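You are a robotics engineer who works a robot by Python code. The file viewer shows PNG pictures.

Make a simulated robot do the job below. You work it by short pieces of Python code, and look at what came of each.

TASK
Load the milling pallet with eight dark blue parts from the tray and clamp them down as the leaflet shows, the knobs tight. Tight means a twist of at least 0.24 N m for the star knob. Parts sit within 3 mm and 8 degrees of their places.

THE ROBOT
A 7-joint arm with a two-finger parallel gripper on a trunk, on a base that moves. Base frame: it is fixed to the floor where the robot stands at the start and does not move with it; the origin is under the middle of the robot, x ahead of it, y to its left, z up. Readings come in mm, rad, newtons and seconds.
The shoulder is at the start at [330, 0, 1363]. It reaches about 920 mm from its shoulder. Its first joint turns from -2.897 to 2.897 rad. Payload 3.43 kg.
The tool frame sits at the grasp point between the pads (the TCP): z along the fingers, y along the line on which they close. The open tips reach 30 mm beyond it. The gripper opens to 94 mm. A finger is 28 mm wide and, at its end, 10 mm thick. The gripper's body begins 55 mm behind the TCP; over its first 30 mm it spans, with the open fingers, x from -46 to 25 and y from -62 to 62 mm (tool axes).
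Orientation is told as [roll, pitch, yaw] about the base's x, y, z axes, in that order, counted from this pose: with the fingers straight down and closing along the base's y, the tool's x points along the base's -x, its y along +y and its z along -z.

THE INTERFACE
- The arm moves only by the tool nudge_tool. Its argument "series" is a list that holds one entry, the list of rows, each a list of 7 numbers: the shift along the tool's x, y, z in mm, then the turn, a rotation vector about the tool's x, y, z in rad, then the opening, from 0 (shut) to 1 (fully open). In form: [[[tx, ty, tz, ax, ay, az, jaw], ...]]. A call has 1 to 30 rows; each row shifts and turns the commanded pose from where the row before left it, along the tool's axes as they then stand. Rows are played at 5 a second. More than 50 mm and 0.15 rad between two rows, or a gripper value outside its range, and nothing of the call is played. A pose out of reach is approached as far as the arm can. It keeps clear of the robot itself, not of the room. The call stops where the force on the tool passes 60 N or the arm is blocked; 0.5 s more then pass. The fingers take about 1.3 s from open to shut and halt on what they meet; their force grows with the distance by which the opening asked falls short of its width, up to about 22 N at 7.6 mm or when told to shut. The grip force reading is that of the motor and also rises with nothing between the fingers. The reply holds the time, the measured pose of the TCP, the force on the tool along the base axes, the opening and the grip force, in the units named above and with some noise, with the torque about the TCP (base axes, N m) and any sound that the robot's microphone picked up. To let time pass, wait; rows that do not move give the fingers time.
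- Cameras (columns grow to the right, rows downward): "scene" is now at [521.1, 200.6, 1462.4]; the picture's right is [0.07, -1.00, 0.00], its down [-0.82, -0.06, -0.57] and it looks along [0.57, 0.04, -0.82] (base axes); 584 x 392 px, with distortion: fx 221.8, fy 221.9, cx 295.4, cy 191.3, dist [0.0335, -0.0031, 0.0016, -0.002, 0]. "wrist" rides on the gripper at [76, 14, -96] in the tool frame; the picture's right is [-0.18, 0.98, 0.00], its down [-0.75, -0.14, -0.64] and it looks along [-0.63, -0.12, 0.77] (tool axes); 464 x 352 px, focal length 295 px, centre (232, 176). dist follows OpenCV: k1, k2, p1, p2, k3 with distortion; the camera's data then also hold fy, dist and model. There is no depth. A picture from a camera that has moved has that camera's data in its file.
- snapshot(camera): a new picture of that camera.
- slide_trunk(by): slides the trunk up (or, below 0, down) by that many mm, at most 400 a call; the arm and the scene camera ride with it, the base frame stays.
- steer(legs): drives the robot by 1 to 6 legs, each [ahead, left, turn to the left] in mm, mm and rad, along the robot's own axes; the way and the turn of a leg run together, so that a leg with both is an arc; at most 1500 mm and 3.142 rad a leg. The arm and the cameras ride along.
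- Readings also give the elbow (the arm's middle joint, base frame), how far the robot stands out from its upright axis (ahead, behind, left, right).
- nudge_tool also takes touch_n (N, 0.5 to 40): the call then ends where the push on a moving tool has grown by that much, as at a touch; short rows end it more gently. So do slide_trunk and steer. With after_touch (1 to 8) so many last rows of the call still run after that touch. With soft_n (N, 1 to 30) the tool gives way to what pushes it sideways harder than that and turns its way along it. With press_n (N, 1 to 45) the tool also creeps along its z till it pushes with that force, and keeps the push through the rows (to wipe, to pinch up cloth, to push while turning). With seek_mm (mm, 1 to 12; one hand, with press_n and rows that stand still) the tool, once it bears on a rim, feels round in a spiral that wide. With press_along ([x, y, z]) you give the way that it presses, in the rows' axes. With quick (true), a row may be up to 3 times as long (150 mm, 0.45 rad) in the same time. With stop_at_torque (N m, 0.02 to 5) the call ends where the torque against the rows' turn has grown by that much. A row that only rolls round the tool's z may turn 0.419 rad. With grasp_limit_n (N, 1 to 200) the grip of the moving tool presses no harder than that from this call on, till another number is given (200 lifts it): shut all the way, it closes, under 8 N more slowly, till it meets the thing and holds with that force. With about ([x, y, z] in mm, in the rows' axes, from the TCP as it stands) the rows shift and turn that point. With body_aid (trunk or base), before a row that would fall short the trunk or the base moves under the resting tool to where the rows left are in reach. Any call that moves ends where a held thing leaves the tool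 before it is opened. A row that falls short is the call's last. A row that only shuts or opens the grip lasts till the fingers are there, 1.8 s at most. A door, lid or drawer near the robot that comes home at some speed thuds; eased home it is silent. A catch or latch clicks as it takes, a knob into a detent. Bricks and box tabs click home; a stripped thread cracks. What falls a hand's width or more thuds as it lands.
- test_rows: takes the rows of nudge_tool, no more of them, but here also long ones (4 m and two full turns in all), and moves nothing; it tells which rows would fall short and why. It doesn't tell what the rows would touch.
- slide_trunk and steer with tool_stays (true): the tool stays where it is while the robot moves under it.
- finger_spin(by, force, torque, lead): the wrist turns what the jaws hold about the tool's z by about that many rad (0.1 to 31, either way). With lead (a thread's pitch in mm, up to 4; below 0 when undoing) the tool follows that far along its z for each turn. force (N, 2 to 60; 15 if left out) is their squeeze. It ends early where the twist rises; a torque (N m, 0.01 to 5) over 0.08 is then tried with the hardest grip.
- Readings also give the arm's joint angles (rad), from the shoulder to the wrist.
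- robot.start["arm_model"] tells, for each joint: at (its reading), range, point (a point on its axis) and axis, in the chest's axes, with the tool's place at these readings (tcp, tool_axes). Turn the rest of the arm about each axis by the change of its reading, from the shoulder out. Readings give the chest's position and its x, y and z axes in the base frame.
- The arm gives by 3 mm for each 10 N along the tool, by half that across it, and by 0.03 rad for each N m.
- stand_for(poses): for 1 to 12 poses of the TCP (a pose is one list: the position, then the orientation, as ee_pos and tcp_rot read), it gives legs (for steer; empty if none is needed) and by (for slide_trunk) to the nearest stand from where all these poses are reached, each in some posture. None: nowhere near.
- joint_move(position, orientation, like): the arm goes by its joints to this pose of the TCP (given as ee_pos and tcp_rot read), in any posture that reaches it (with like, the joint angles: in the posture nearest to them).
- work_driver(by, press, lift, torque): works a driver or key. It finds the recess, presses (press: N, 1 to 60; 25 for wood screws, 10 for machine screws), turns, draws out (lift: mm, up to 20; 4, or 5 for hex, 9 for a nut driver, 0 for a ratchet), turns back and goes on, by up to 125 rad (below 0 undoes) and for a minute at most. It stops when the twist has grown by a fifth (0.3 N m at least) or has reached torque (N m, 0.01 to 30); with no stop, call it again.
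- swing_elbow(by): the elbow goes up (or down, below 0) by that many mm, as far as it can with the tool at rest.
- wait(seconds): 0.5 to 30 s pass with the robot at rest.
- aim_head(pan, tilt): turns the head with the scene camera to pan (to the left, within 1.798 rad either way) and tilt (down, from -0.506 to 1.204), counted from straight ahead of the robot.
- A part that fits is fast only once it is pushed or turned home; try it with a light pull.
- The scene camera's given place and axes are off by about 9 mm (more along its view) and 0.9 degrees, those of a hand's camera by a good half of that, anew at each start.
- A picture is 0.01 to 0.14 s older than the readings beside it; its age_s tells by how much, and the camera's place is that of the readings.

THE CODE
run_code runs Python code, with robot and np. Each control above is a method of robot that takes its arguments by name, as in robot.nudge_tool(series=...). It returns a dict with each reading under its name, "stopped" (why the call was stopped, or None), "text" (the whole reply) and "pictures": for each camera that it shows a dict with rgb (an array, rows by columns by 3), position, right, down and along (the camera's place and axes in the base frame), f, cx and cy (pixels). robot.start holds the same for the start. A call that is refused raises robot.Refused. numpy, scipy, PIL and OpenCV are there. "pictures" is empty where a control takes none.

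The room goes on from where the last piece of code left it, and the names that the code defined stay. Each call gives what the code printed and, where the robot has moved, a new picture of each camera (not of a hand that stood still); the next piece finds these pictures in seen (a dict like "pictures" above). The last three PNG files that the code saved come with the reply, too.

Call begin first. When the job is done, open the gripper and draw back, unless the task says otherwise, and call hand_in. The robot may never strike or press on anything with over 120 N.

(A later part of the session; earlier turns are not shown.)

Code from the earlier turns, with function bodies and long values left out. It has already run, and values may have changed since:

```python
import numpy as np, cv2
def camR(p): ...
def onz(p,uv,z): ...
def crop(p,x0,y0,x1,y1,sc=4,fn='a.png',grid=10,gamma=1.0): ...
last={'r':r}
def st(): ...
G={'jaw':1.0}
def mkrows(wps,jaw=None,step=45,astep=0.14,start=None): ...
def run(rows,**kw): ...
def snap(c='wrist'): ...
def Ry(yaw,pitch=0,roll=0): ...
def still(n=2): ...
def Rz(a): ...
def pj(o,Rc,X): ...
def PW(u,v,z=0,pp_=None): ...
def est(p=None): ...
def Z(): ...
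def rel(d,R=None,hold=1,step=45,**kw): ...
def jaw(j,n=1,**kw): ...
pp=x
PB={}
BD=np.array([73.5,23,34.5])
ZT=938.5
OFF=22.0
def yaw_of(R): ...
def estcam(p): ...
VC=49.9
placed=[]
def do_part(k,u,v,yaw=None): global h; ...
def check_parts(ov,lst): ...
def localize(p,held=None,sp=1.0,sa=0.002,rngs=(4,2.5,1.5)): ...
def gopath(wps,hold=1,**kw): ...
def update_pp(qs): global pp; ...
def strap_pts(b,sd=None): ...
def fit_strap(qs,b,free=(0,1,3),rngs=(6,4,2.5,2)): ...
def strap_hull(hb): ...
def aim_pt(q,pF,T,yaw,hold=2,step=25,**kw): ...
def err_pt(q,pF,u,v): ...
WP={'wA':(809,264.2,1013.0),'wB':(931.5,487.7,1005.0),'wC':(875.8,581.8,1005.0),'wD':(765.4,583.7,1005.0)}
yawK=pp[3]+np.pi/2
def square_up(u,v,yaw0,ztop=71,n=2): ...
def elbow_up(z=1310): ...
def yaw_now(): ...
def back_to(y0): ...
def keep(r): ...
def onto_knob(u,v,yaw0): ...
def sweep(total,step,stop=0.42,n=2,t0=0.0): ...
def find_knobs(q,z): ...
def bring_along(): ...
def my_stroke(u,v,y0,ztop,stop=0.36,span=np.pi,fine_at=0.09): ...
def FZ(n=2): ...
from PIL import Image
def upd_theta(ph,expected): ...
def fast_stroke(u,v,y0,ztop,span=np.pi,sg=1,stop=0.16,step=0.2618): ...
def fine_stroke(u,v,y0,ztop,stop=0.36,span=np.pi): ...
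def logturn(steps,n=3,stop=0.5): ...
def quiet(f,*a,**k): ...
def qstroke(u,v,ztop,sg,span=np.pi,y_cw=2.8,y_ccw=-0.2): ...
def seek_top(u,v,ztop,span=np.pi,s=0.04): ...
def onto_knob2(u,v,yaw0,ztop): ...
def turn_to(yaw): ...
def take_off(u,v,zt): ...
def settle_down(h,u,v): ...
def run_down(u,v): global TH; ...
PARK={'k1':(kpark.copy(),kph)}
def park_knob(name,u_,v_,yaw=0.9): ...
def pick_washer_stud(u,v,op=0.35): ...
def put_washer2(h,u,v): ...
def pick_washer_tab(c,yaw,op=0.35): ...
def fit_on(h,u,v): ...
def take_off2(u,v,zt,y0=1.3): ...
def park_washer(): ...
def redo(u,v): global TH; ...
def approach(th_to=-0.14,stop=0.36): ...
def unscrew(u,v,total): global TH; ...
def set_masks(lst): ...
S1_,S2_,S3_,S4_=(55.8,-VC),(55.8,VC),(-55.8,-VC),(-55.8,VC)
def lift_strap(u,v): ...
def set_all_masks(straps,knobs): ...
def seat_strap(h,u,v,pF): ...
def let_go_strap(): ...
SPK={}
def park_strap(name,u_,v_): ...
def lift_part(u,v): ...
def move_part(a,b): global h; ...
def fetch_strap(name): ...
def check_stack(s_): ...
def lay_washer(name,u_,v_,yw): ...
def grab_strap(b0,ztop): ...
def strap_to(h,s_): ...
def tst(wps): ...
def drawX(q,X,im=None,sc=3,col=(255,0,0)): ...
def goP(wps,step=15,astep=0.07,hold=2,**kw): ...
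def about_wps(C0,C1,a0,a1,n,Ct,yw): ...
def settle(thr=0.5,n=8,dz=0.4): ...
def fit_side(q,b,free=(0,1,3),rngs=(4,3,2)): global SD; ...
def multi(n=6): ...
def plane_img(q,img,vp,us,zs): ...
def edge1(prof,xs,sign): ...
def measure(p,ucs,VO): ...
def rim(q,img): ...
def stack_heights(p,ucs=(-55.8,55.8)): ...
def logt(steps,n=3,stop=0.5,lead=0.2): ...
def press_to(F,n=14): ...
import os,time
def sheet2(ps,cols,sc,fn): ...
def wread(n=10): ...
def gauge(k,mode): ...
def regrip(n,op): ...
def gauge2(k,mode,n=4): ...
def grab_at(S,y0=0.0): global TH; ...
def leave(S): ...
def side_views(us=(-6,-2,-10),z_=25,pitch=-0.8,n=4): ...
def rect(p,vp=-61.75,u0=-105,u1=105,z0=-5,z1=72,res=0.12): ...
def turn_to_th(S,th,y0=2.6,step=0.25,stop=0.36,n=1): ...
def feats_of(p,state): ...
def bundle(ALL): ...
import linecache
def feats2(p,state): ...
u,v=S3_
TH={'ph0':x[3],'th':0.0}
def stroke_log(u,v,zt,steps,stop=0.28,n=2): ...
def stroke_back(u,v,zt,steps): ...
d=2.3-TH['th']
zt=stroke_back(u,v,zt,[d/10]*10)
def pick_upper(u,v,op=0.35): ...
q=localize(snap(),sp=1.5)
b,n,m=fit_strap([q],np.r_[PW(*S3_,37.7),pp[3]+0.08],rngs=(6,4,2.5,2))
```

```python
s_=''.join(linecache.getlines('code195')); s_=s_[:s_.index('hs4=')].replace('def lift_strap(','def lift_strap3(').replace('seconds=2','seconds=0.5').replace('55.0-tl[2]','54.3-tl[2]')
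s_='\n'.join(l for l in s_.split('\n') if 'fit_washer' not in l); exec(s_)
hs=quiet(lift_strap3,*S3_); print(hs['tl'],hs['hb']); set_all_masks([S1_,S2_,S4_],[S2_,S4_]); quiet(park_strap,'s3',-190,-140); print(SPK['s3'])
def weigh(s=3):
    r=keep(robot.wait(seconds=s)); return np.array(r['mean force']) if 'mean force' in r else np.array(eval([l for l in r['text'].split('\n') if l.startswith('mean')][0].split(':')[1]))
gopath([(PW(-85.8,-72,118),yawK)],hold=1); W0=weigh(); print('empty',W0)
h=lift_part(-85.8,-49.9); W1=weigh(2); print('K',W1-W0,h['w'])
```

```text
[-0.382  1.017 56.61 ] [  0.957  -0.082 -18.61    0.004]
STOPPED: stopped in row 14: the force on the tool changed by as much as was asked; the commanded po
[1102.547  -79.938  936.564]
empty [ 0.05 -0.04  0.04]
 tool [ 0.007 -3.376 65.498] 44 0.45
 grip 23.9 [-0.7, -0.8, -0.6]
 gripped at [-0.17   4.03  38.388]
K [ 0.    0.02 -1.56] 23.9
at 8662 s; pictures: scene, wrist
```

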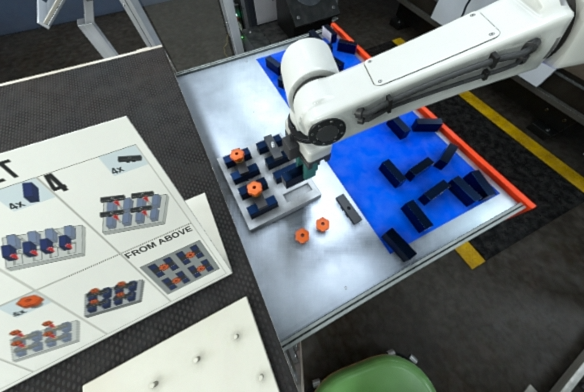

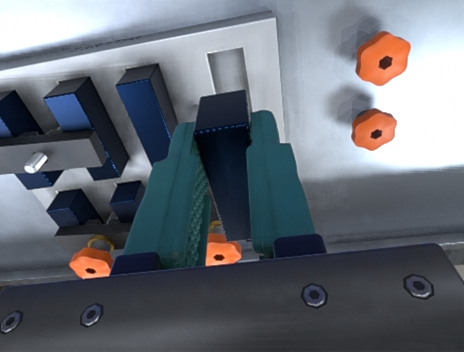

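```python
def lay_part(name,h,cx,cy,yaw):
    # part centre to (cx,cy), hand yaw as given
    Pg=np.r_[cx,cy,0]+OFF*Ry(yaw)[:,0]; zc=PW(0,0,118)[2]; zg=h['Pgrasp'][2]+0.75
    gopath([(np.r_[Pg[:2],zc],yaw),(np.r_[Pg[:2],zg+22],yaw)],hold=0); assert st()['width']>22
    r=rel([0,0,-13],step=4,hold=0,touch_n=3); assert not r.get('stopped')
    r=rel([0,0,-16],step=1.5,hold=0,touch_n=3); assert r.get('stopped')
    for i in range(8):
        Fb,Tb,Pb=FZ(2)
        if Fb[2]>2: break
        run([[0,0,0.5,0,0,0,0.0],Z()])
    P_,R_=est(); c=P_-OFF*R_[:,0]; PB[name]=np.r_[c[:2],ZT,yaw,BD]; print(name,'laid',c,Fb)
    jaw(0.39); still(2); rel([0,0,25],step=10,hold=0); rel([0,0,45],hold=0); elbow_up()
PB0={k:v_.copy() for k,v_ in PB.items()}
c_=PW(-45,-240,0); lay_part('K2',h,c_[0],c_[1],yawK)
gopath([(PW(-25.9,-72,118),yawK)],hold=1); W0=weigh(); h=lift_part(-25.9,-49.9); W1=weigh(2); print('H',W1-W0,h['w'])
c_=PW(35,-240,0); lay_part('H2',h,c_[0],c_[1],yawK)
```

```text
STOPPED: stopped in row 8: the force on the tool changed by as much as was asked; the commanded pos
K2 laid [1264.578 -148.033  952.003] [-1.2 -0.8  2.6]
 tool [ 0.057 -0.578 63.342] 77 0.27
 grip 23.5 [-0.4, 0.6, 0.7]
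 gripped at [-0.377 -0.3   38.753]
STOPPED: stopped in row 4: the held thing left the tool; the commanded pose is now the measured one
Traceback (most recent call last):
  File "code208", line 17, in lift_part
    rel([0,0,PW(0,0,118)[2]-est()[0][2]],step=20,hold=0); return h
    ~~~^^^^^^^^^^^^^^^^^^^^^^^^^^^^^^^^^^^^^^^^^^^^^^^^^
  File "code37", line 9, in rel
    return run(rows,**kw)
  File "code9", line 5, in run
    r=keep(robot.nudge_tool(series=[rows[i:i+30]],**kw))
  File "code109", line 10, in keep
    if 'left the tool' in r['stopped']: raise RuntimeError('DROPPED')
                                        ^^^^^^^^^^^^^^^^^^^^^^^^^^^^^
RuntimeError: DROPPED
at 8690 s; pictures: scene, wrist
```

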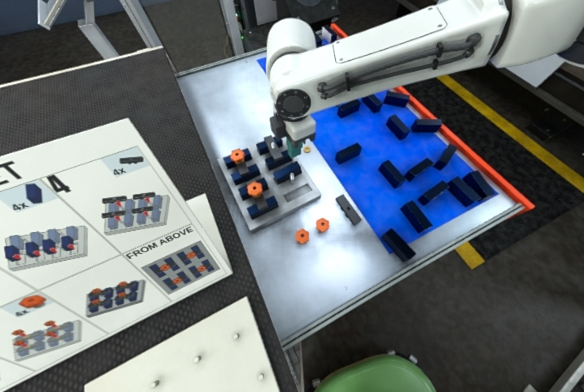

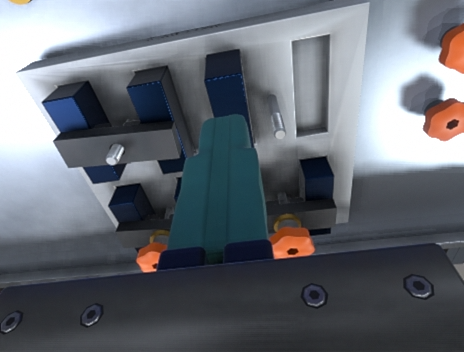

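```python
print(last['r']['text']); jaw(0.6); still(2)
if (-25.9,-49.9) not in placed: placed.append((-25.9,-49.9))
q=localize(snap(),sp=2,sa=0.003,rngs=(6,4,2.5,1.5)); print(q['n'],q['m'],q['dx'],q['da'],placed); check_parts([q],[(-25.9,-49.9)])
crop(q,120,0,380,200,5,'a.png',grid=0,gamma=0.7)
```

```text
t: 8689.7
ee_pos: [1248.4, 20.3, 1041.3]
tcp_rot: [0.004, -0.002, 1.759]
wrist_force: [0.6, 0.2, 0.1]
ft_torque: [-0.01, 0.02, 0.03]
width: 0.0
grip_force: 17.0
joint angles: [0.627, 1.564, -1.897, 1.911, 1.456, -1.265, -0.464]
elbow: [1065.2, -252.9, 1351.7]
joints allow a turn about the tool's z of: [3.491, -2.443]
trunk travel left (down, up): [-560.0, 50.0]
robot x, y, heading: [413.3, -58.5, -0.004]
stands out: [884.0, 450.0, 325.0, 328.0]
chest position: [745.4, -62.9, 1363.9]
chest axes: [[1.0, -0.0051, -0.0002], [0.0051, 1.0, 0.0], [0.0002, 0.0, 1.0]]
head pan, tilt: [-0.3, 1.1]
stopped in row 4: the held thing left the tool; the commanded pose is now the measured one
73 0.21005037322606263 [ 1.223 -1.572 -0.682] [ 0.001 -0.002  0.005] [(85.8, 49.9), (25.9, 49.9), (-25.9, 49.9), (-85.8, 49.9), (85.8, -49.9), (25.9, -49.9), (-25.9, -49.9)]
(-25.9, -49.9) [ 0.202 -1.213 26.896] 0.0057 31 0.29
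at 8692 s; pictures: scene, wrist, a.png
```

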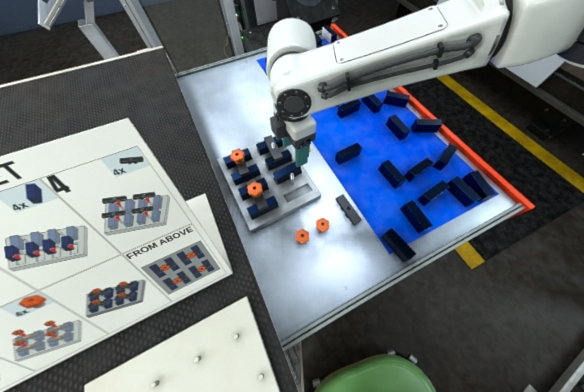

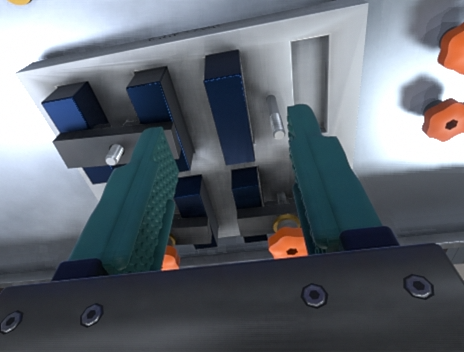

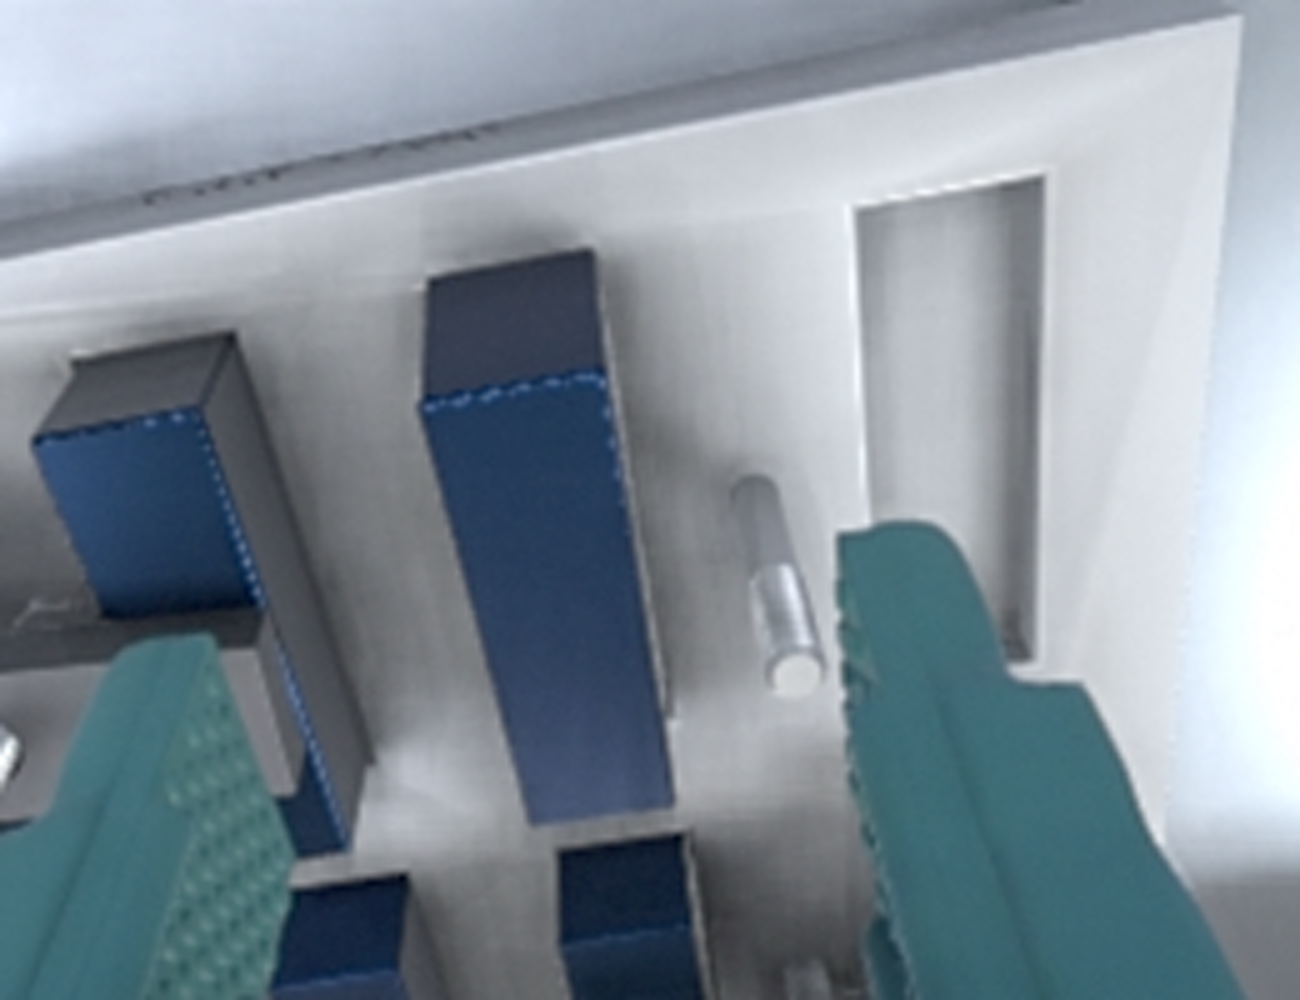

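```python
pp_old=pp.copy()
G['jaw']=0.8; OVS=[]
for (u_,v_,z_,y_) in((-40,-60,118,yawK),(30,-60,118,yawK),(-60,-30,118,pp[3]),(-100,-20,112,0.9)):
    gopath([(PW(u_,v_,z_),y_)],hold=3); elbow_up(); p=snap(); OVS.append(p); q=localize(p,sp=2,sa=0.003,rngs=(6,4,2.5,1.5)); print(q['n'],round(q['m'],2),q['dx'],q['da'])
wl=gauge2('K2','W',3); ll=gauge2('K2','L',5)
```

```text
73 0.17 [ 0.2   -1.578 -1.469] [ 0.001 -0.001  0.003]
73 0.23 [ 0.718 -0.465 -0.177] [-0.    -0.001  0.004]
82 0.24 [ 0.095 -1.676 -0.649] [-0.    -0.     0.007]
70 0.21 [ 1.172 -2.529 -1.006] [-0.001  0.     0.006]
K2 W [np.float64(23.3), np.float64(24.0), np.float64(23.9)]
K2 L [np.float64(74.5), np.float64(74.6), np.float64(74.6), np.float64(74.5), np.float64(74.4)]
at 8751 s; pictures: scene, wrist
```

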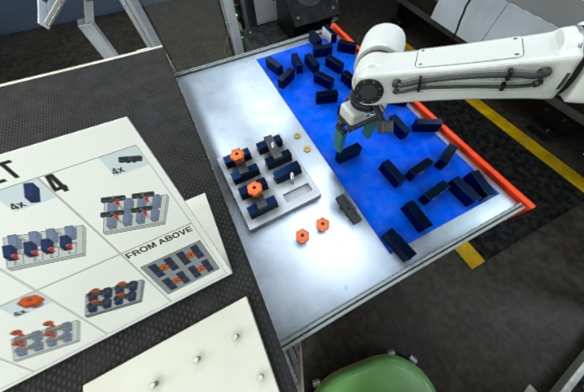

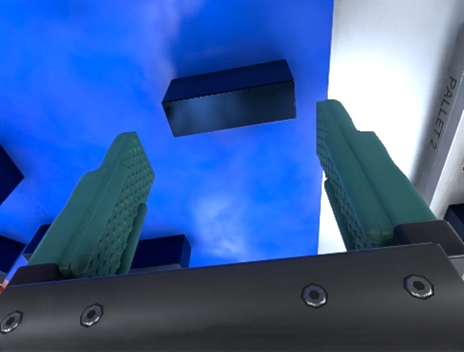

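```python
update_pp([estcam(p) for p in OVS]); print(pp_old,pp); yawK=pp[3]+np.pi/2; set_all_masks([S1_,S2_,S4_],[S2_,S4_]); DEP=20.0
print(PB['K2'][:4]); P_,_=est(); rel([0,0,1040-P_[2]],step=20,hold=0)
yk=PB['K2'][3]; yk=yk-np.pi if yk>0 else yk
im,ok=do_part('K2',-85.8,-49.9,yaw=yk); print(ok); Image.fromarray(im).save('a.png'); elbow_up()
```

```text
[[1260.19    98.07   925.761    0.2  ]
 [1259.578   97.341  924.623    0.2  ]
 [1260.385   98.042  925.055    0.196]
 [1259.366   98.773  925.472    0.197]]
[1260.221   96.675  924.408    0.204] [1259.88    98.057  924.408    0.198]
[1263.964 -148.734  938.5      1.773]
part K2 [1264.105 -148.103  938.5      1.77 ] 32 0.34 corr [-0.5    0.454] -0.002256166124525727
grip 23.3 21.4 [-1.6, 0.8, 1.6] [1260.405 -126.09   949.124]
t 8763.4 pos [1260.7, -126.1, 1040.4] rot [-0.005, 0.003, -1.37] F [0.2, 0.4, -1.4] T [0.03, 0.01, 0.01] w 23.3 g 22.0 q [0.923, 1.45, -1.794, 1.868, 1.393, -1.395, 2.339] elb [995.0, -335.9, 1309.5]
in hand [ 23.358   0.174 -11.374   0.008] 11 0.19
 high [-0.324 -0.766 67.764] 59 0.2 [-0.346  0.188 -0.184]
 low [ 1.315 -0.075  6.079] -0.0024 30 0.1 [ 0.694 -1.562 -1.036]
 low [ 0.373 -0.767  3.922] -0.0025 30 0.13 [ 0.809  0.076 -0.605]
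 low [-0.913 -0.097  3.693] 0.0055 27 0.07 [ 0.658 -0.881 -1.269]
STOPPED: stopped in row 9: the force on the tool changed by as much as was asked; the commanded pos
 end [-1.054 -0.069 -9.168] 0.0055 21 0.04 [0.1, 0.2, -1.7]
True
at 8779 s; pictures: scene, wrist, a.png
```

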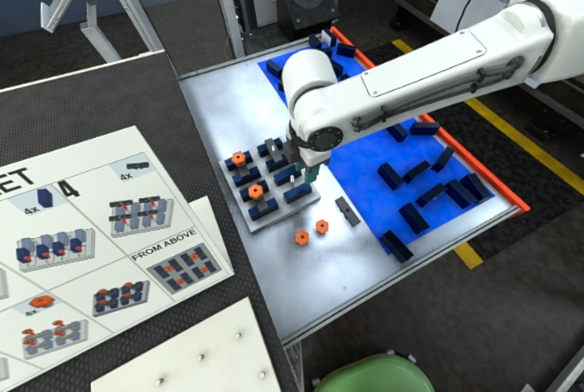

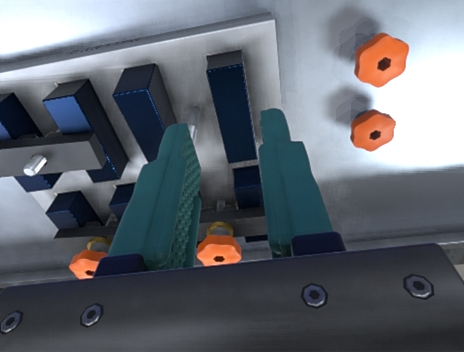

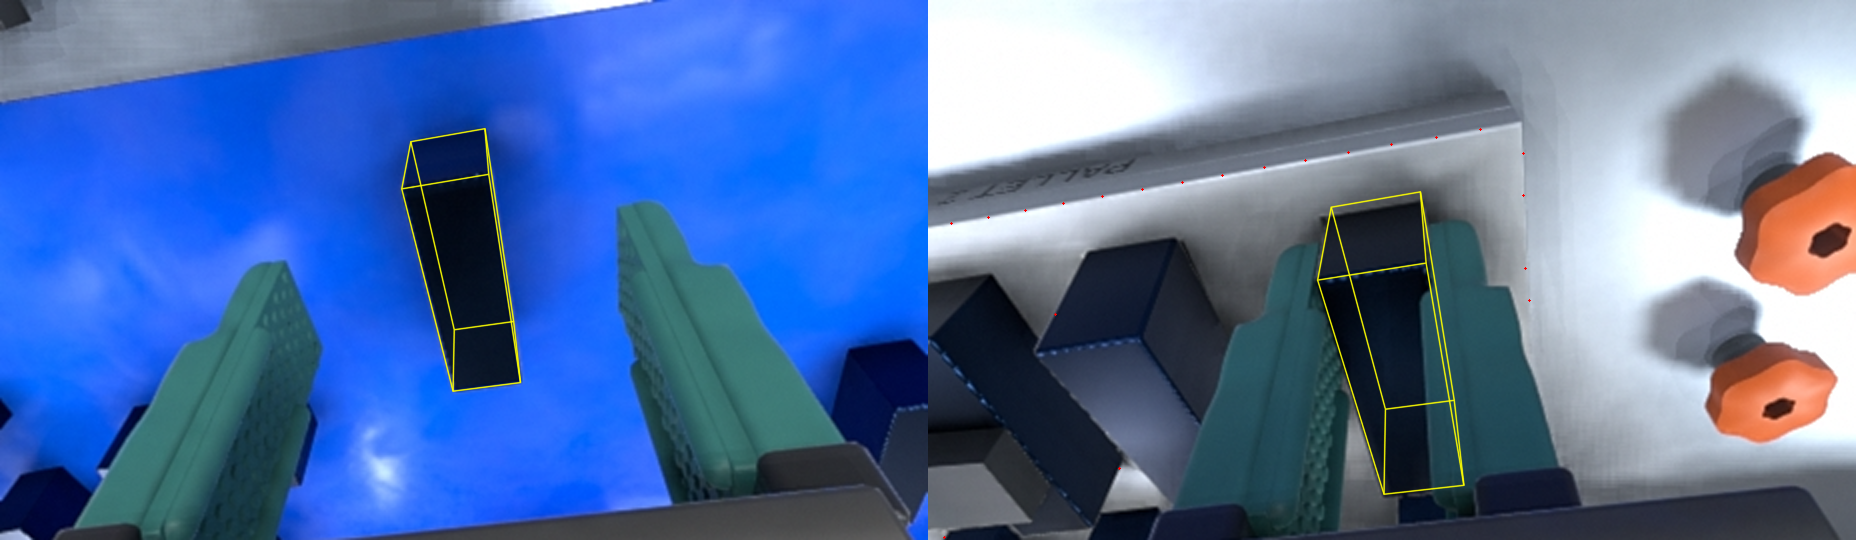

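```python
def put_strap_from(name,S,straps,knobs):
    hs=quiet(grab_strap,np.r_[SPK[name][:2],0,pp[3]],920.3); e=quiet(strap_to,hs,S); print('strap',e); assert e[2]<40
    quiet(let_go_strap); set_all_masks(straps,knobs)
def put_washer_from(name,S):
    elbow_up(); hw=quiet(pick_washer_tab,WP[name],yawK); rel([0,0,100],step=15,hold=0); elbow_up(); ok=quiet(put_washer2,hw,*S); print('washer',ok); assert ok
put_strap_from('s3',S3_,[S1_,S2_,S3_,S4_],[S2_,S4_]); put_washer_from('w1',S3_); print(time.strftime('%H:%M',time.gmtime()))
```

```text
STOPPED: stopped in row 10: the force on the tool changed by as much as was asked; the commanded po
STOPPED: stopped in row 5: the force on the tool changed by as much as was asked; the commanded pos
STOPPED: stopped in row 2: the force on the tool changed by as much as was asked; the commanded pos
strap [ 0.435 -0.45  44.763]
Traceback (most recent call last):
  File "code297", line 6, in <module>
    put_strap_from('s3',S3_,[S1_,S2_,S3_,S4_],[S2_,S4_]); put_washer_from('w1',S3_); print(time.strftime('%H:%M',time.gmtime()))
    ~~~~~~~~~~~~~~^^^^^^^^^^^^^^^^^^^^^^^^^^^^^^^^^^^^^^
  File "code297", line 2, in put_strap_from
    hs=quiet(grab_strap,np.r_[SPK[name][:2],0,pp[3]],920.3); e=quiet(strap_to,hs,S); print('strap',e); assert e[2]<40
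                                                                                                              ^^^^^^^
AssertionError
at 8807 s; pictures: scene, wrist
```

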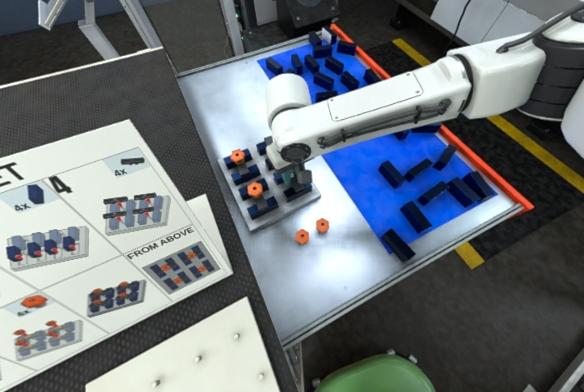

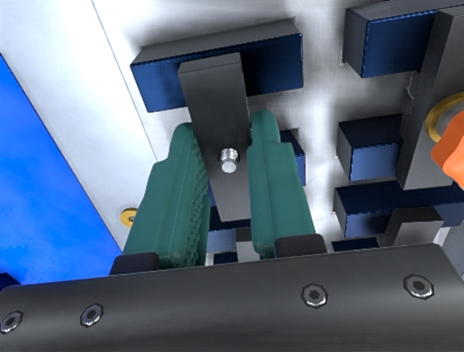

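```python
def ease_strap(S,z_in=-16.3):
    pF=np.array([0.5,0.1,z_in]); held=strap_hull(np.r_[pF,0.0])
    for k,du in enumerate((0,-0.8,1.6,-2.2,2.8)):
        rel([0,0,1.0],step=1,hold=0); rel(Rz(pp[3])@np.array([du,0,0.]),step=1,hold=1)
        r=rel([0,0,-11],step=1.5,hold=0,touch_n=4); Fb,Tb,Pb=FZ(2)
        q=localize(snap(),held,sp=1.5); e=err_pt(q,pF,*S); print(k,e,Fb@Rz(pp[3]),Tb@Rz(pp[3]),round(yaw_of(q['R'])-pp[3],3))
        if e[2]<39.5: break
    return e
print(FZ(2)); e=ease_strap(S3_)
```

```text
(array([-0.3, -1. , -2.3]), array([-0.01,  0.04,  0.01]), array([1213.2,   38.3,  984.1]))
STOPPED: stopped in row 4: the force on the tool changed by as much as was asked; the commanded pos
0 [-0.051 -0.361 44.148] [ 0.667  0.274 -1.3  ] [ 0.006  0.029 -0.01 ] 0.003
STOPPED: stopped in row 4: the force on the tool changed by as much as was asked; the commanded pos
1 [-0.934 -0.393 44.425] [-0.001 -0.51  -2.3  ] [ 0.025 -0.026  0.02 ] 0.002
STOPPED: stopped in row 4: the force on the tool changed by as much as was asked; the commanded pos
2 [ 0.076 -0.388 44.307] [-1.373 -0.234 -1.5  ] [ 0.018 -0.014 -0.02 ] 0.003
STOPPED: stopped in row 3: the force on the tool changed by as much as was asked; the commanded pos
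3 [-1.075 -0.355 44.183] [-0.392  0.079 -1.3  ] [ 0.006 -0.022  0.01 ] 0.004
STOPPED: stopped in row 3: the force on the tool changed by as much as was asked; the commanded pos
4 [ 0.101 -0.049 44.224] [-2.058  0.924 -2.   ] [ 0.055  0.02  -0.01 ] 0.002
at 8823 s; pictures: scene, wrist
```

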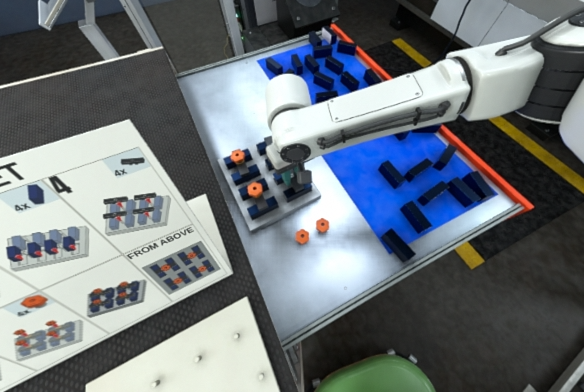

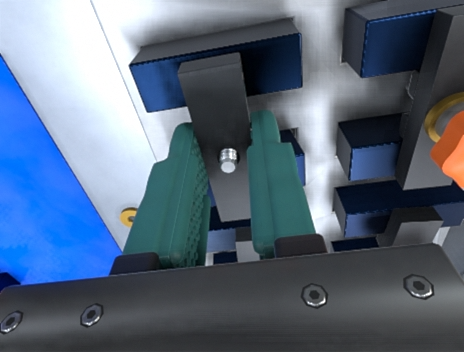

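```python
held=strap_hull(np.r_[0.5,0.1,-16.3,0.0]); p=multi(4); q=localize(p,held,sp=1.5); print(q['n'],q['m'],q['dx'])
im=cv2.resize((255*(q['rgb'][:270,90:370]/255.)**0.65).astype(np.uint8),None,fx=5,fy=5,interpolation=cv2.INTER_CUBIC)
for u_ in(-85.8,-25.9):
    X=np.array([PW(u_+a*11.6,-49.9+b*36.75,25.5) for a,b in[(1,t) for t in np.linspace(-1,1,15)]+[(-1,t) for t in np.linspace(-1,1,15)]+[(t,s) for t in(-.5,0,.5) for s in(-1,1)]])
    for U in pj(q['position'],camR(q),X): cv2.circle(im,(int((U[0]-90+.5)*5),int((U[1]+.5)*5)),2,(255,0,0),-1)
Image.fromarray(im).save('a.png')
```

```text
29 0.17666900259588497 [ 1.404  0.18  -0.665]
at 8823 s; pictures: a.png
```

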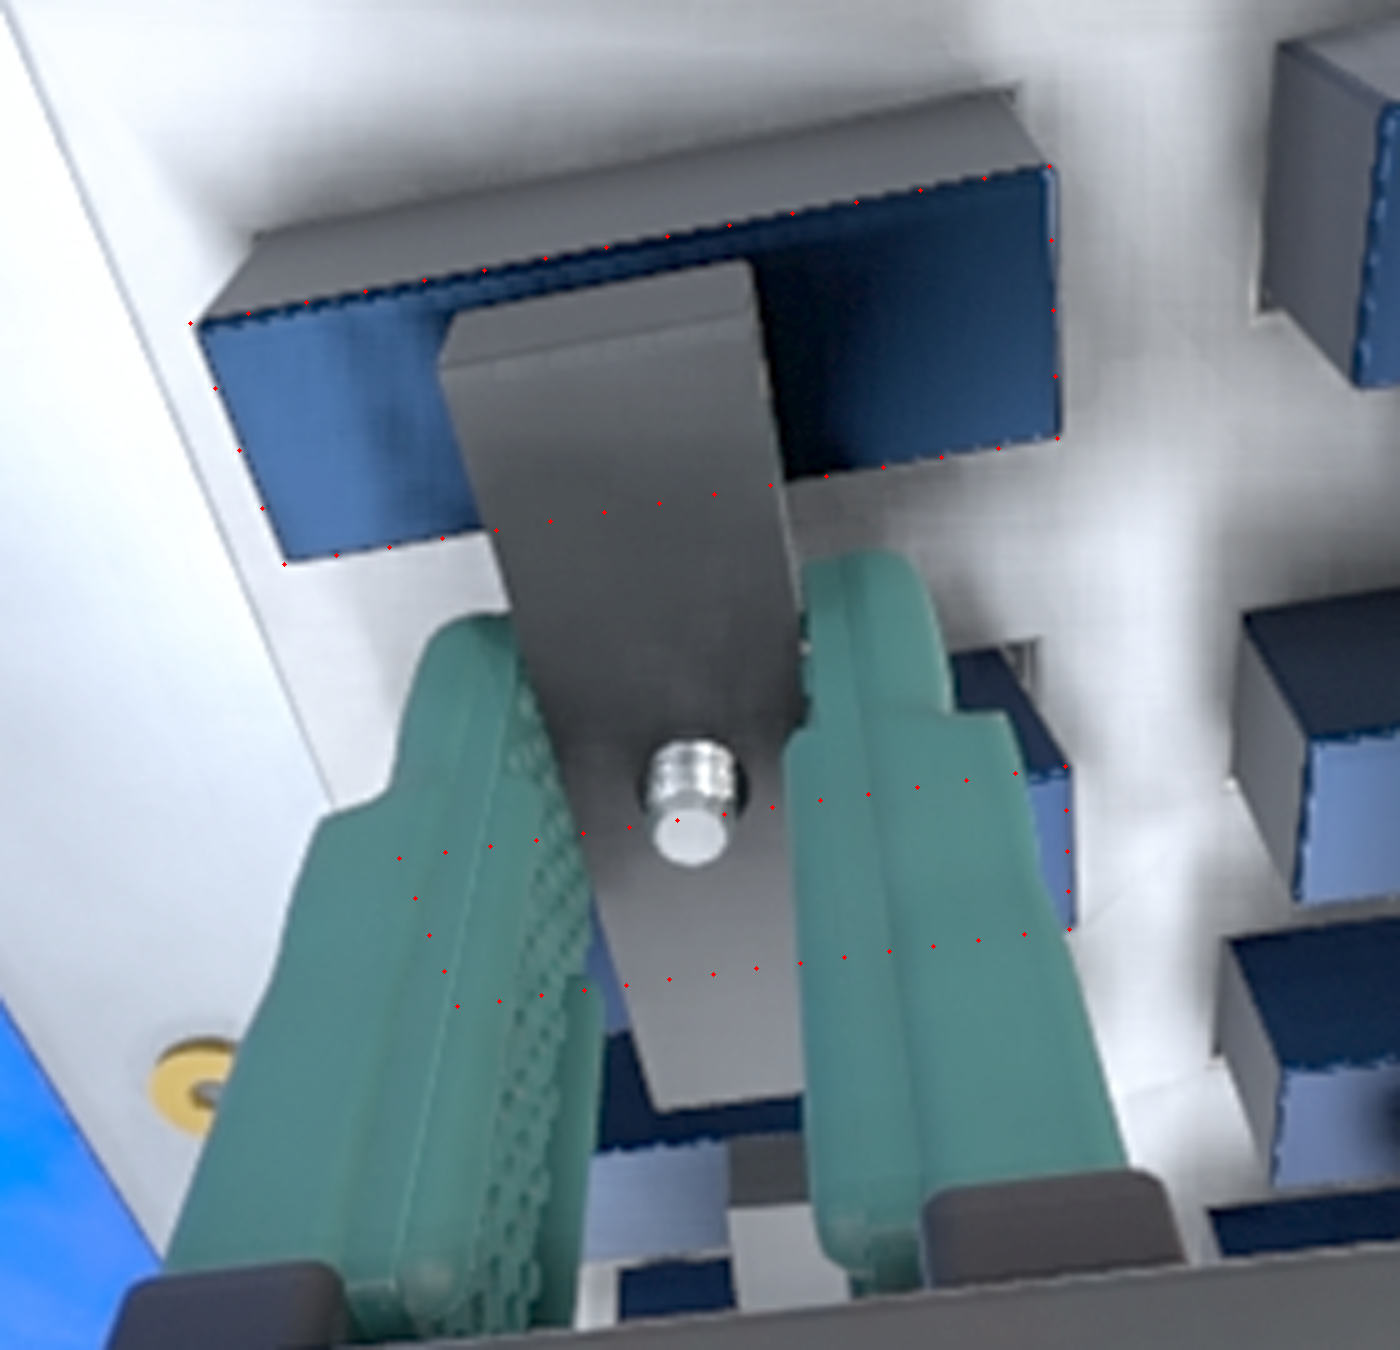

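```python
r=keep(robot.nudge_tool(series=[[Z()]*5],press_n=7,seek_mm=1.5)); print(r['text'].split('\n')[-1]); pF=np.array([0.5,0.1,-16.3])
q=localize(snap(),held,sp=1.5); e=err_pt(q,pF,*S3_); print(e,FZ(2))
```

```text
NOTE: the tool went since the first touch: [0.1, -0.2, -0.2]
head pan, tilt: [-0.3, 1.1]
[-0.097 -0.041 43.966] (array([-2.6,  3.8,  5.6]), array([ 0.03, -0.06,  0.03]), array([1213.6,   37.4,  984.9]))
at 8841 s; pictures: scene, wrist
```

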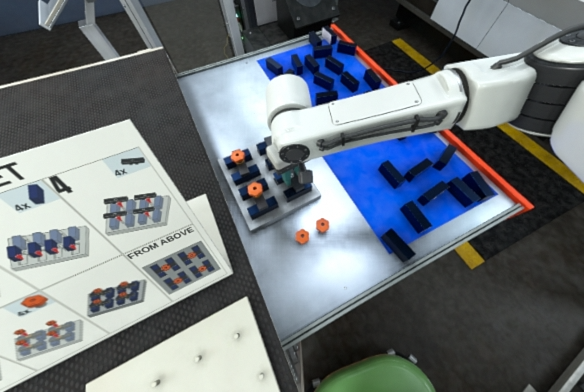

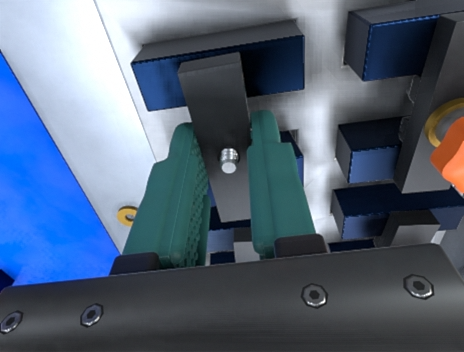

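```python
def FT(n=6):
    rs=[still(1) for i in range(n)]; F=np.mean([r_['wrist_force'] for r_ in rs],0)@Rz(pp[3]); T=np.mean([r_['ft_torque'] for r_ in rs],0)@Rz(pp[3]); return F,T
rel([0,0,4],step=2,hold=2); F0,T0_=FT(); print('free',F0,T0_)
for k in range(2):
    if np.hypot(*F0[:2])>1: rel(Rz(pp[3])@np.r_[F0[:2]*0.2,0],hold=2); F0,T0_=FT(); print('free',F0,T0_)
for i in range(16):
    run([[0,0,0.6,0,0,0,0.0],Z()]); Fb,Tb,Pb=FZ(1)
    if Fb[2]>8: break
F1,T1=FT(); dF,dT=F1-F0,T1-T0_; print('loaded',dF,dT)
zc=-0.033; print('contact u,v (mm)',(-(dT[1]-zc*dF[0])/dF[2]*1000).round(1),((dT[0]+zc*dF[1])/dF[2]*1000).round(1))
q=localize(snap(),held,sp=1.5); e=err_pt(q,pF,*S3_); print(e)
```

```text
free [ 0.537  4.193 -2.583] [ 0.115 -0.001  0.008]
free [ 0.169  2.108 -1.8  ] [0.068 0.008 0.003]
free [-0.869  0.413 -2.383] [ 0.019  0.027 -0.003]
loaded [-0.541  1.537 10.7  ] [-0.059 -0.167  0.04 ]
contact u,v (mm) 17.2 -10.3
[-0.088 -0.217 43.694]
at 8861 s; pictures: scene, wrist
```

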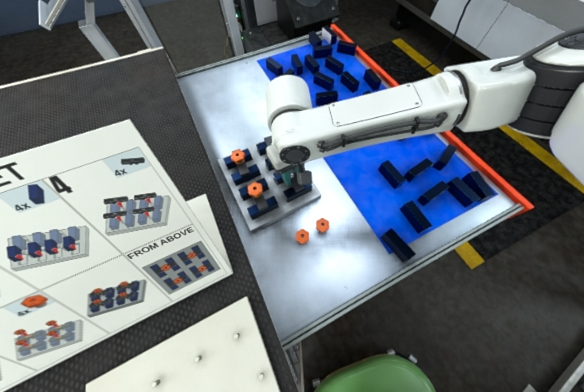

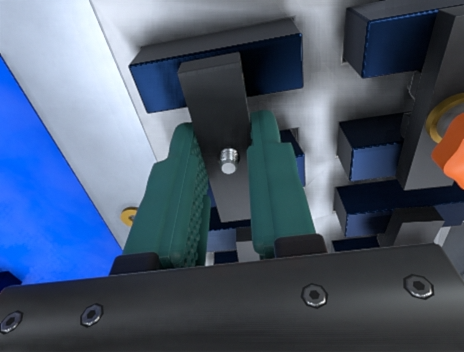

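```python
def try_down(du,dy,S=S3_):
    rel([0,0,2.5],step=2,hold=2); q=localize(snap(),held,sp=1.5); e=err_pt(q,pF,*S)
    aim_pt(q,pF,PW(S[0]+du,S[1]-0.2,46.5),pp[3]+dy,step=3)
    for i in range(22):
        run([[0,0,0.7,0,0,0,0.0],Z()]); Fb,Tb,Pb=FZ(1)
        if Fb[2]>5: break
    F1,T1=FT(4); dF,dT=F1-[0,0,-2.0],T1; q=localize(snap(),held,sp=1.5); e=err_pt(q,pF,*S)
    print((du,dy),e,round(yaw_of(q['R'])-pp[3],3),dF,'contact',(-(dT[1]+0.033*dF[0])/dF[2]*1000).round(1),((dT[0]-0.033*dF[1])/dF[2]*1000).round(1)); return e
for du,dy in((-0.8,-0.02),(-0.8,0.0),(-0.5,-0.04),(-1.5,-0.02)):
    e=try_down(du,dy)
    if e[2]<40: break
```

```text
(-0.8, -0.02) [ 0.012 -0.228 43.882] -0.016 [-1.397  0.281  7.7  ] contact 20.6 -12.4
(-0.8, 0.0) [-0.233 -0.251 43.711] -0.006 [-0.464  2.133  9.625] contact 19.8 -15.7
(-0.5, -0.04) [-0.051 -0.643 43.978] -0.031 [-2.103  0.831  7.825] contact 16.9 -15.2
(-1.5, -0.02) [-1.315 -0.242 43.743] -0.021 [0.57  1.568 7.5  ] contact 20.1 -14.5
at 8898 s; pictures: scene, wrist
```

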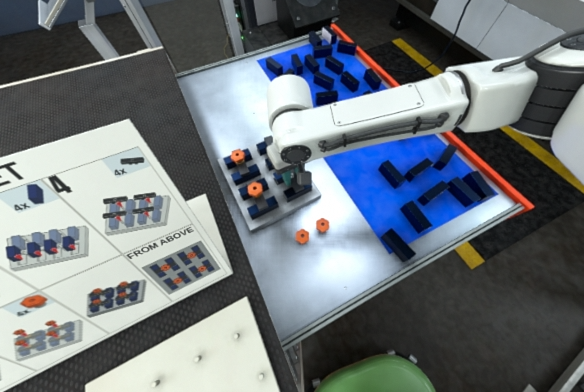

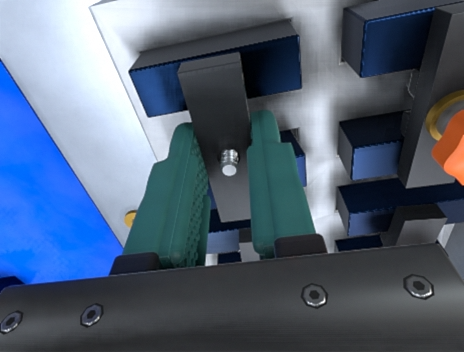

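```python
for k in range(4):
    q=localize(snap(),held,sp=1.5); e=err_pt(q,pF,*S3_)
    if e[2]>74: break
    r=run([[0,0,-2.5,0,0,0,0.0]]*int(np.ceil((77-e[2])/2.5))+[Z()],touch_n=6)
print(e,st()['width']); set_all_masks([S1_,S2_,S4_],[S2_,S4_]); quiet(park_strap,'s3',-190,-140)
G['jaw']=0.9; gopath([(PW(-60,-60,125),pp[3]),(PW(-20,-55,100),pp[3])],hold=3); p=snap(); crop(p,60,0,400,230,4,'a.png',grid=0,gamma=0.7)
```

```text
STOPPED: stopped in row 6: the force on the tool changed by as much as was asked; the commanded pos
[-1.027  0.408 78.525] 24.0
STOPPED: stopped in row 14: the force on the tool changed by as much as was asked; the commanded po
at 8924 s; pictures: scene, wrist, a.png
```

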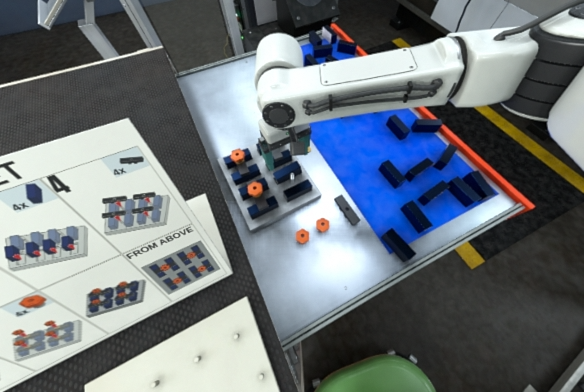

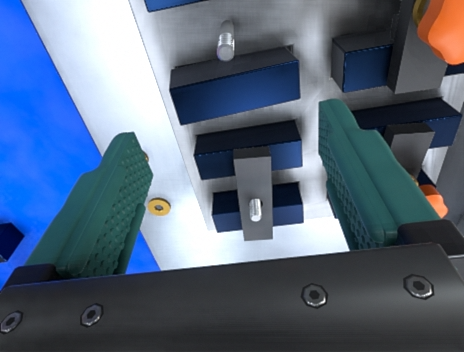

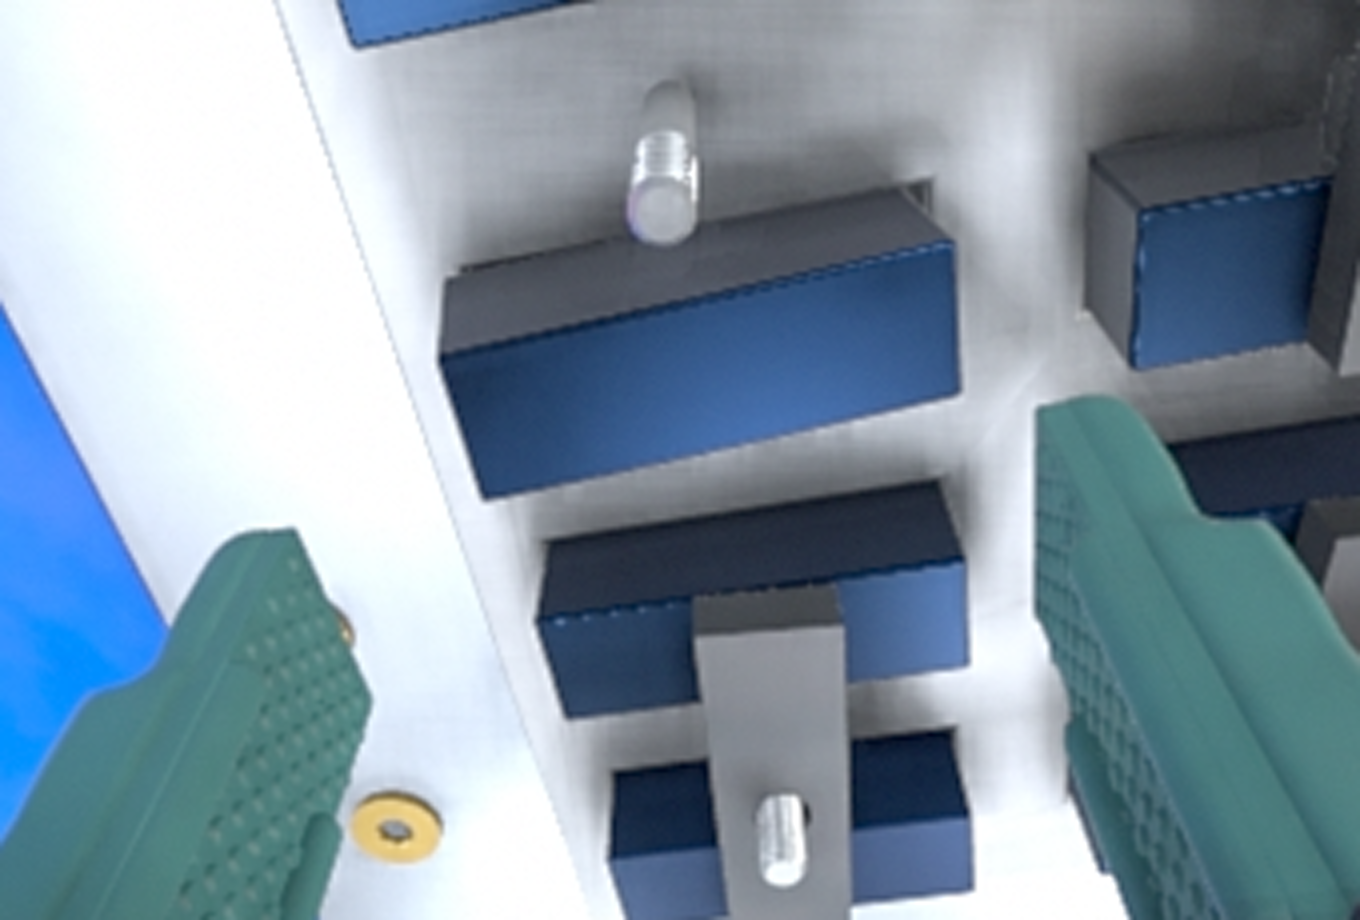

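```python
G['jaw']=0.0; gopath([(PW(-25.9,-70,115),pp[3]),(PW(-25.9,-113,110),yawK),(PW(-25.9,-113,60),yawK)],hold=3); elbow_up()
r=rel([0,0,PW(0,0,33.5)[2]-est()[0][2]],step=4,hold=0,touch_n=3); assert not r.get('stopped'); still(2)
ev=Rz(pp[3])[:,1]; tl=(est()[0]-PW(0,0,0))@Rz(pp[3]); print(tl); p0=snap()
r=rel(ev*(-100.5-tl[1]),step=0.8,hold=0,touch_n=4); print(FZ(2),(est()[0]-PW(0,0,0))@Rz(pp[3])); p1=snap()
rel(-6*ev,step=2,hold=2); p2=snap(); rel([0,0,80],step=20,hold=0); G['jaw']=0.9
gopath([(PW(-20,-55,112),pp[3]),(PW(-20,-55,100),pp[3])],hold=3); p=snap(); crop(p,60,0,400,230,4,'a.png',grid=0,gamma=0.7)
```

```text
[ -25.581 -113.541   32.396]
(array([ 1.4, -2.3,  0.5]), array([-0.03,  0.03, -0.02]), array([1253.7,   -5.4,  958.5])) [ -26.548 -100.786   34.254]
at 8942 s; pictures: scene, wrist, a.png
```

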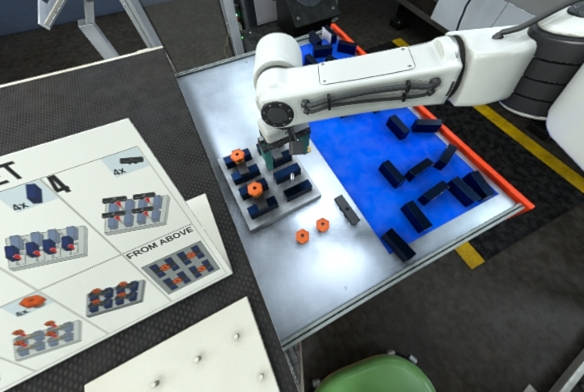

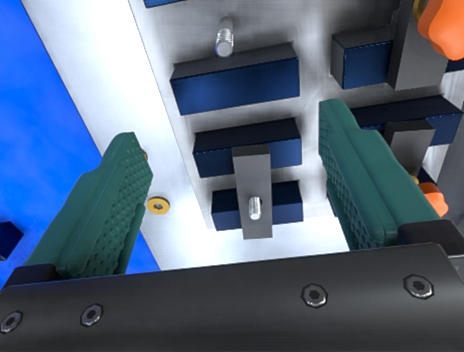

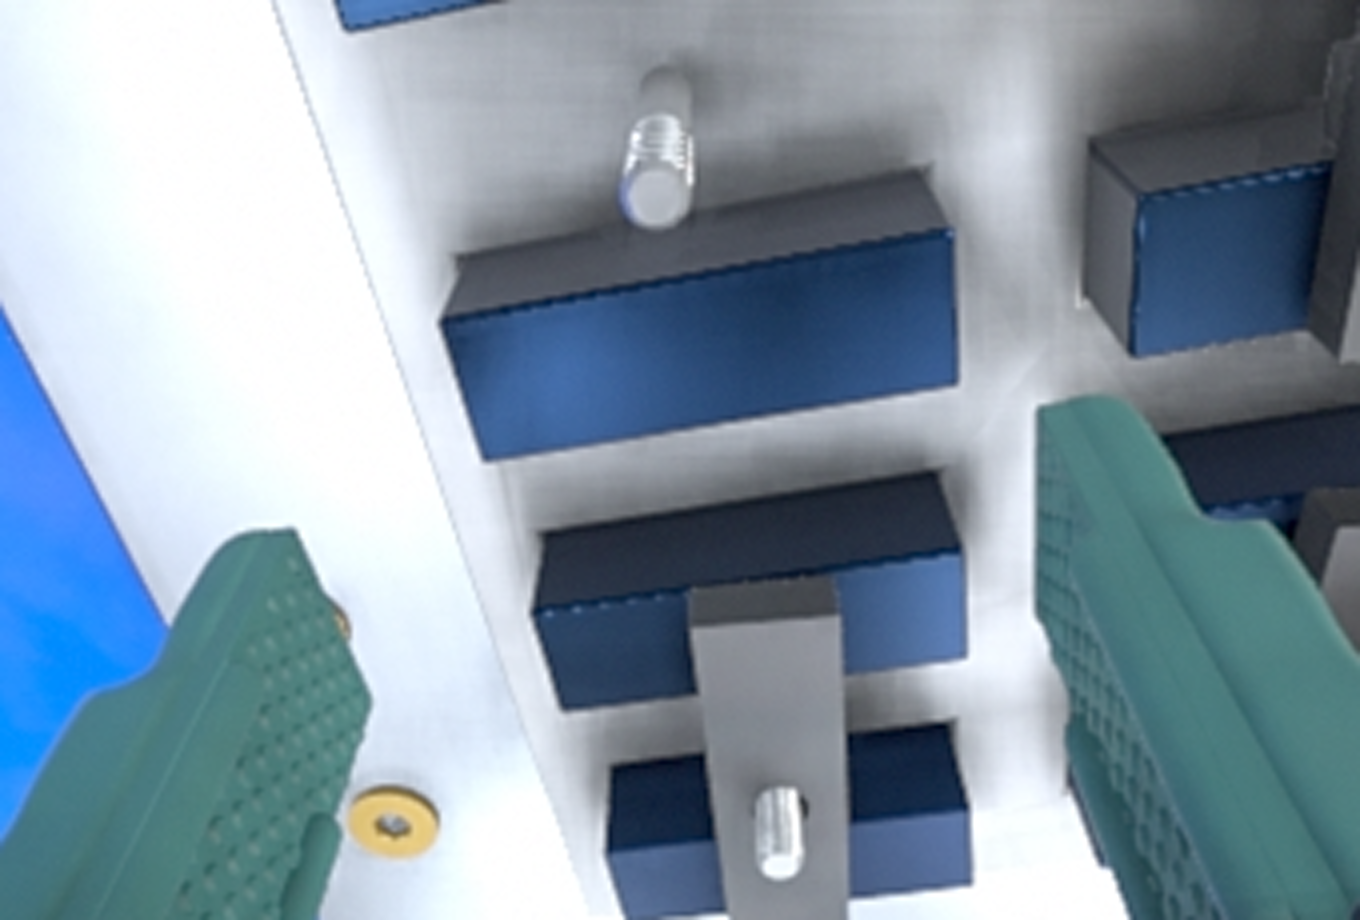

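```python
put_strap_from('s3',S3_,[S1_,S2_,S3_,S4_],[S2_,S4_]); put_washer_from('w1',S3_); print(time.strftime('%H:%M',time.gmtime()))
```

```text
Traceback (most recent call last):
  File "code305", line 1, in <module>
    put_strap_from('s3',S3_,[S1_,S2_,S3_,S4_],[S2_,S4_]); put_washer_from('w1',S3_); print(time.strftime('%H:%M',time.gmtime()))
    ~~~~~~~~~~~~~~^^^^^^^^^^^^^^^^^^^^^^^^^^^^^^^^^^^^^^
  File "code297", line 2, in put_strap_from
    hs=quiet(grab_strap,np.r_[SPK[name][:2],0,pp[3]],920.3); e=quiet(strap_to,hs,S); print('strap',e); assert e[2]<40
  File "code136", line 4, in quiet
    with contextlib.redirect_stdout(b): r=f(*a,**k)
                                          ~^^^^^^^^
  File "code219", line 7, in grab_strap
    q=estcam(snap()); b,n,m=fit_strap([q],b,rngs=(4,2.5,2)); d=np.r_[b[:2],ztop+15.0]-q['P']; print(b,n,round(m,2),d); assert np.abs(d[:2]).max()<3
                                                                                                                              ^^^^^^^^^^^^^^^^^^^^^
AssertionError
at 8947 s; pictures: scene, wrist
```

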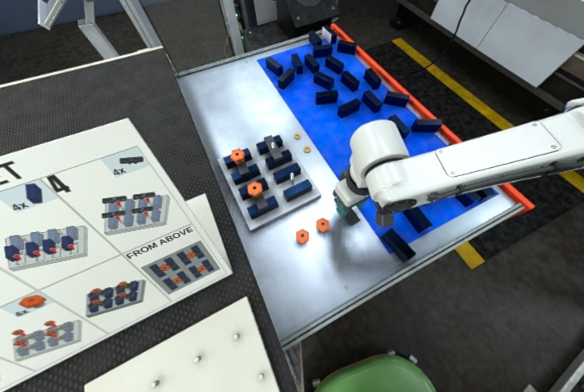

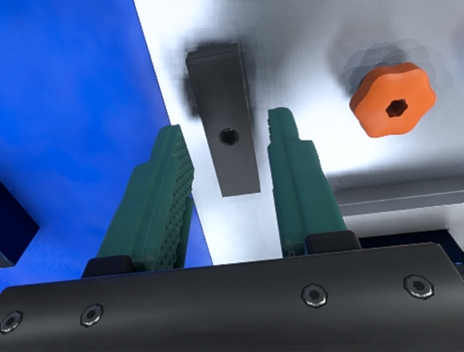

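```python
q=estcam(snap()); c_=onz(q,np.array([228.3,136.3]),920.3); print(c_,q['P'],SPK['s3'])
b,n,m=fit_strap([q],np.r_[c_,pp[3]],rngs=(2.5,2)); print(b,n,m); Image.fromarray(drawX(q,np.vstack([strap_pts(b)[0],b[:3]]),sc=3)[:700,300:1000]).save('a.png')
```

```text
[1103.323  -76.81   920.3  ] [1099.818  -77.12   958.125] [1102.488  -76.013  936.967]
[1103.148  -76.718  920.3      0.214] 36 0.19482538388676646
at 8947 s; pictures: a.png
```

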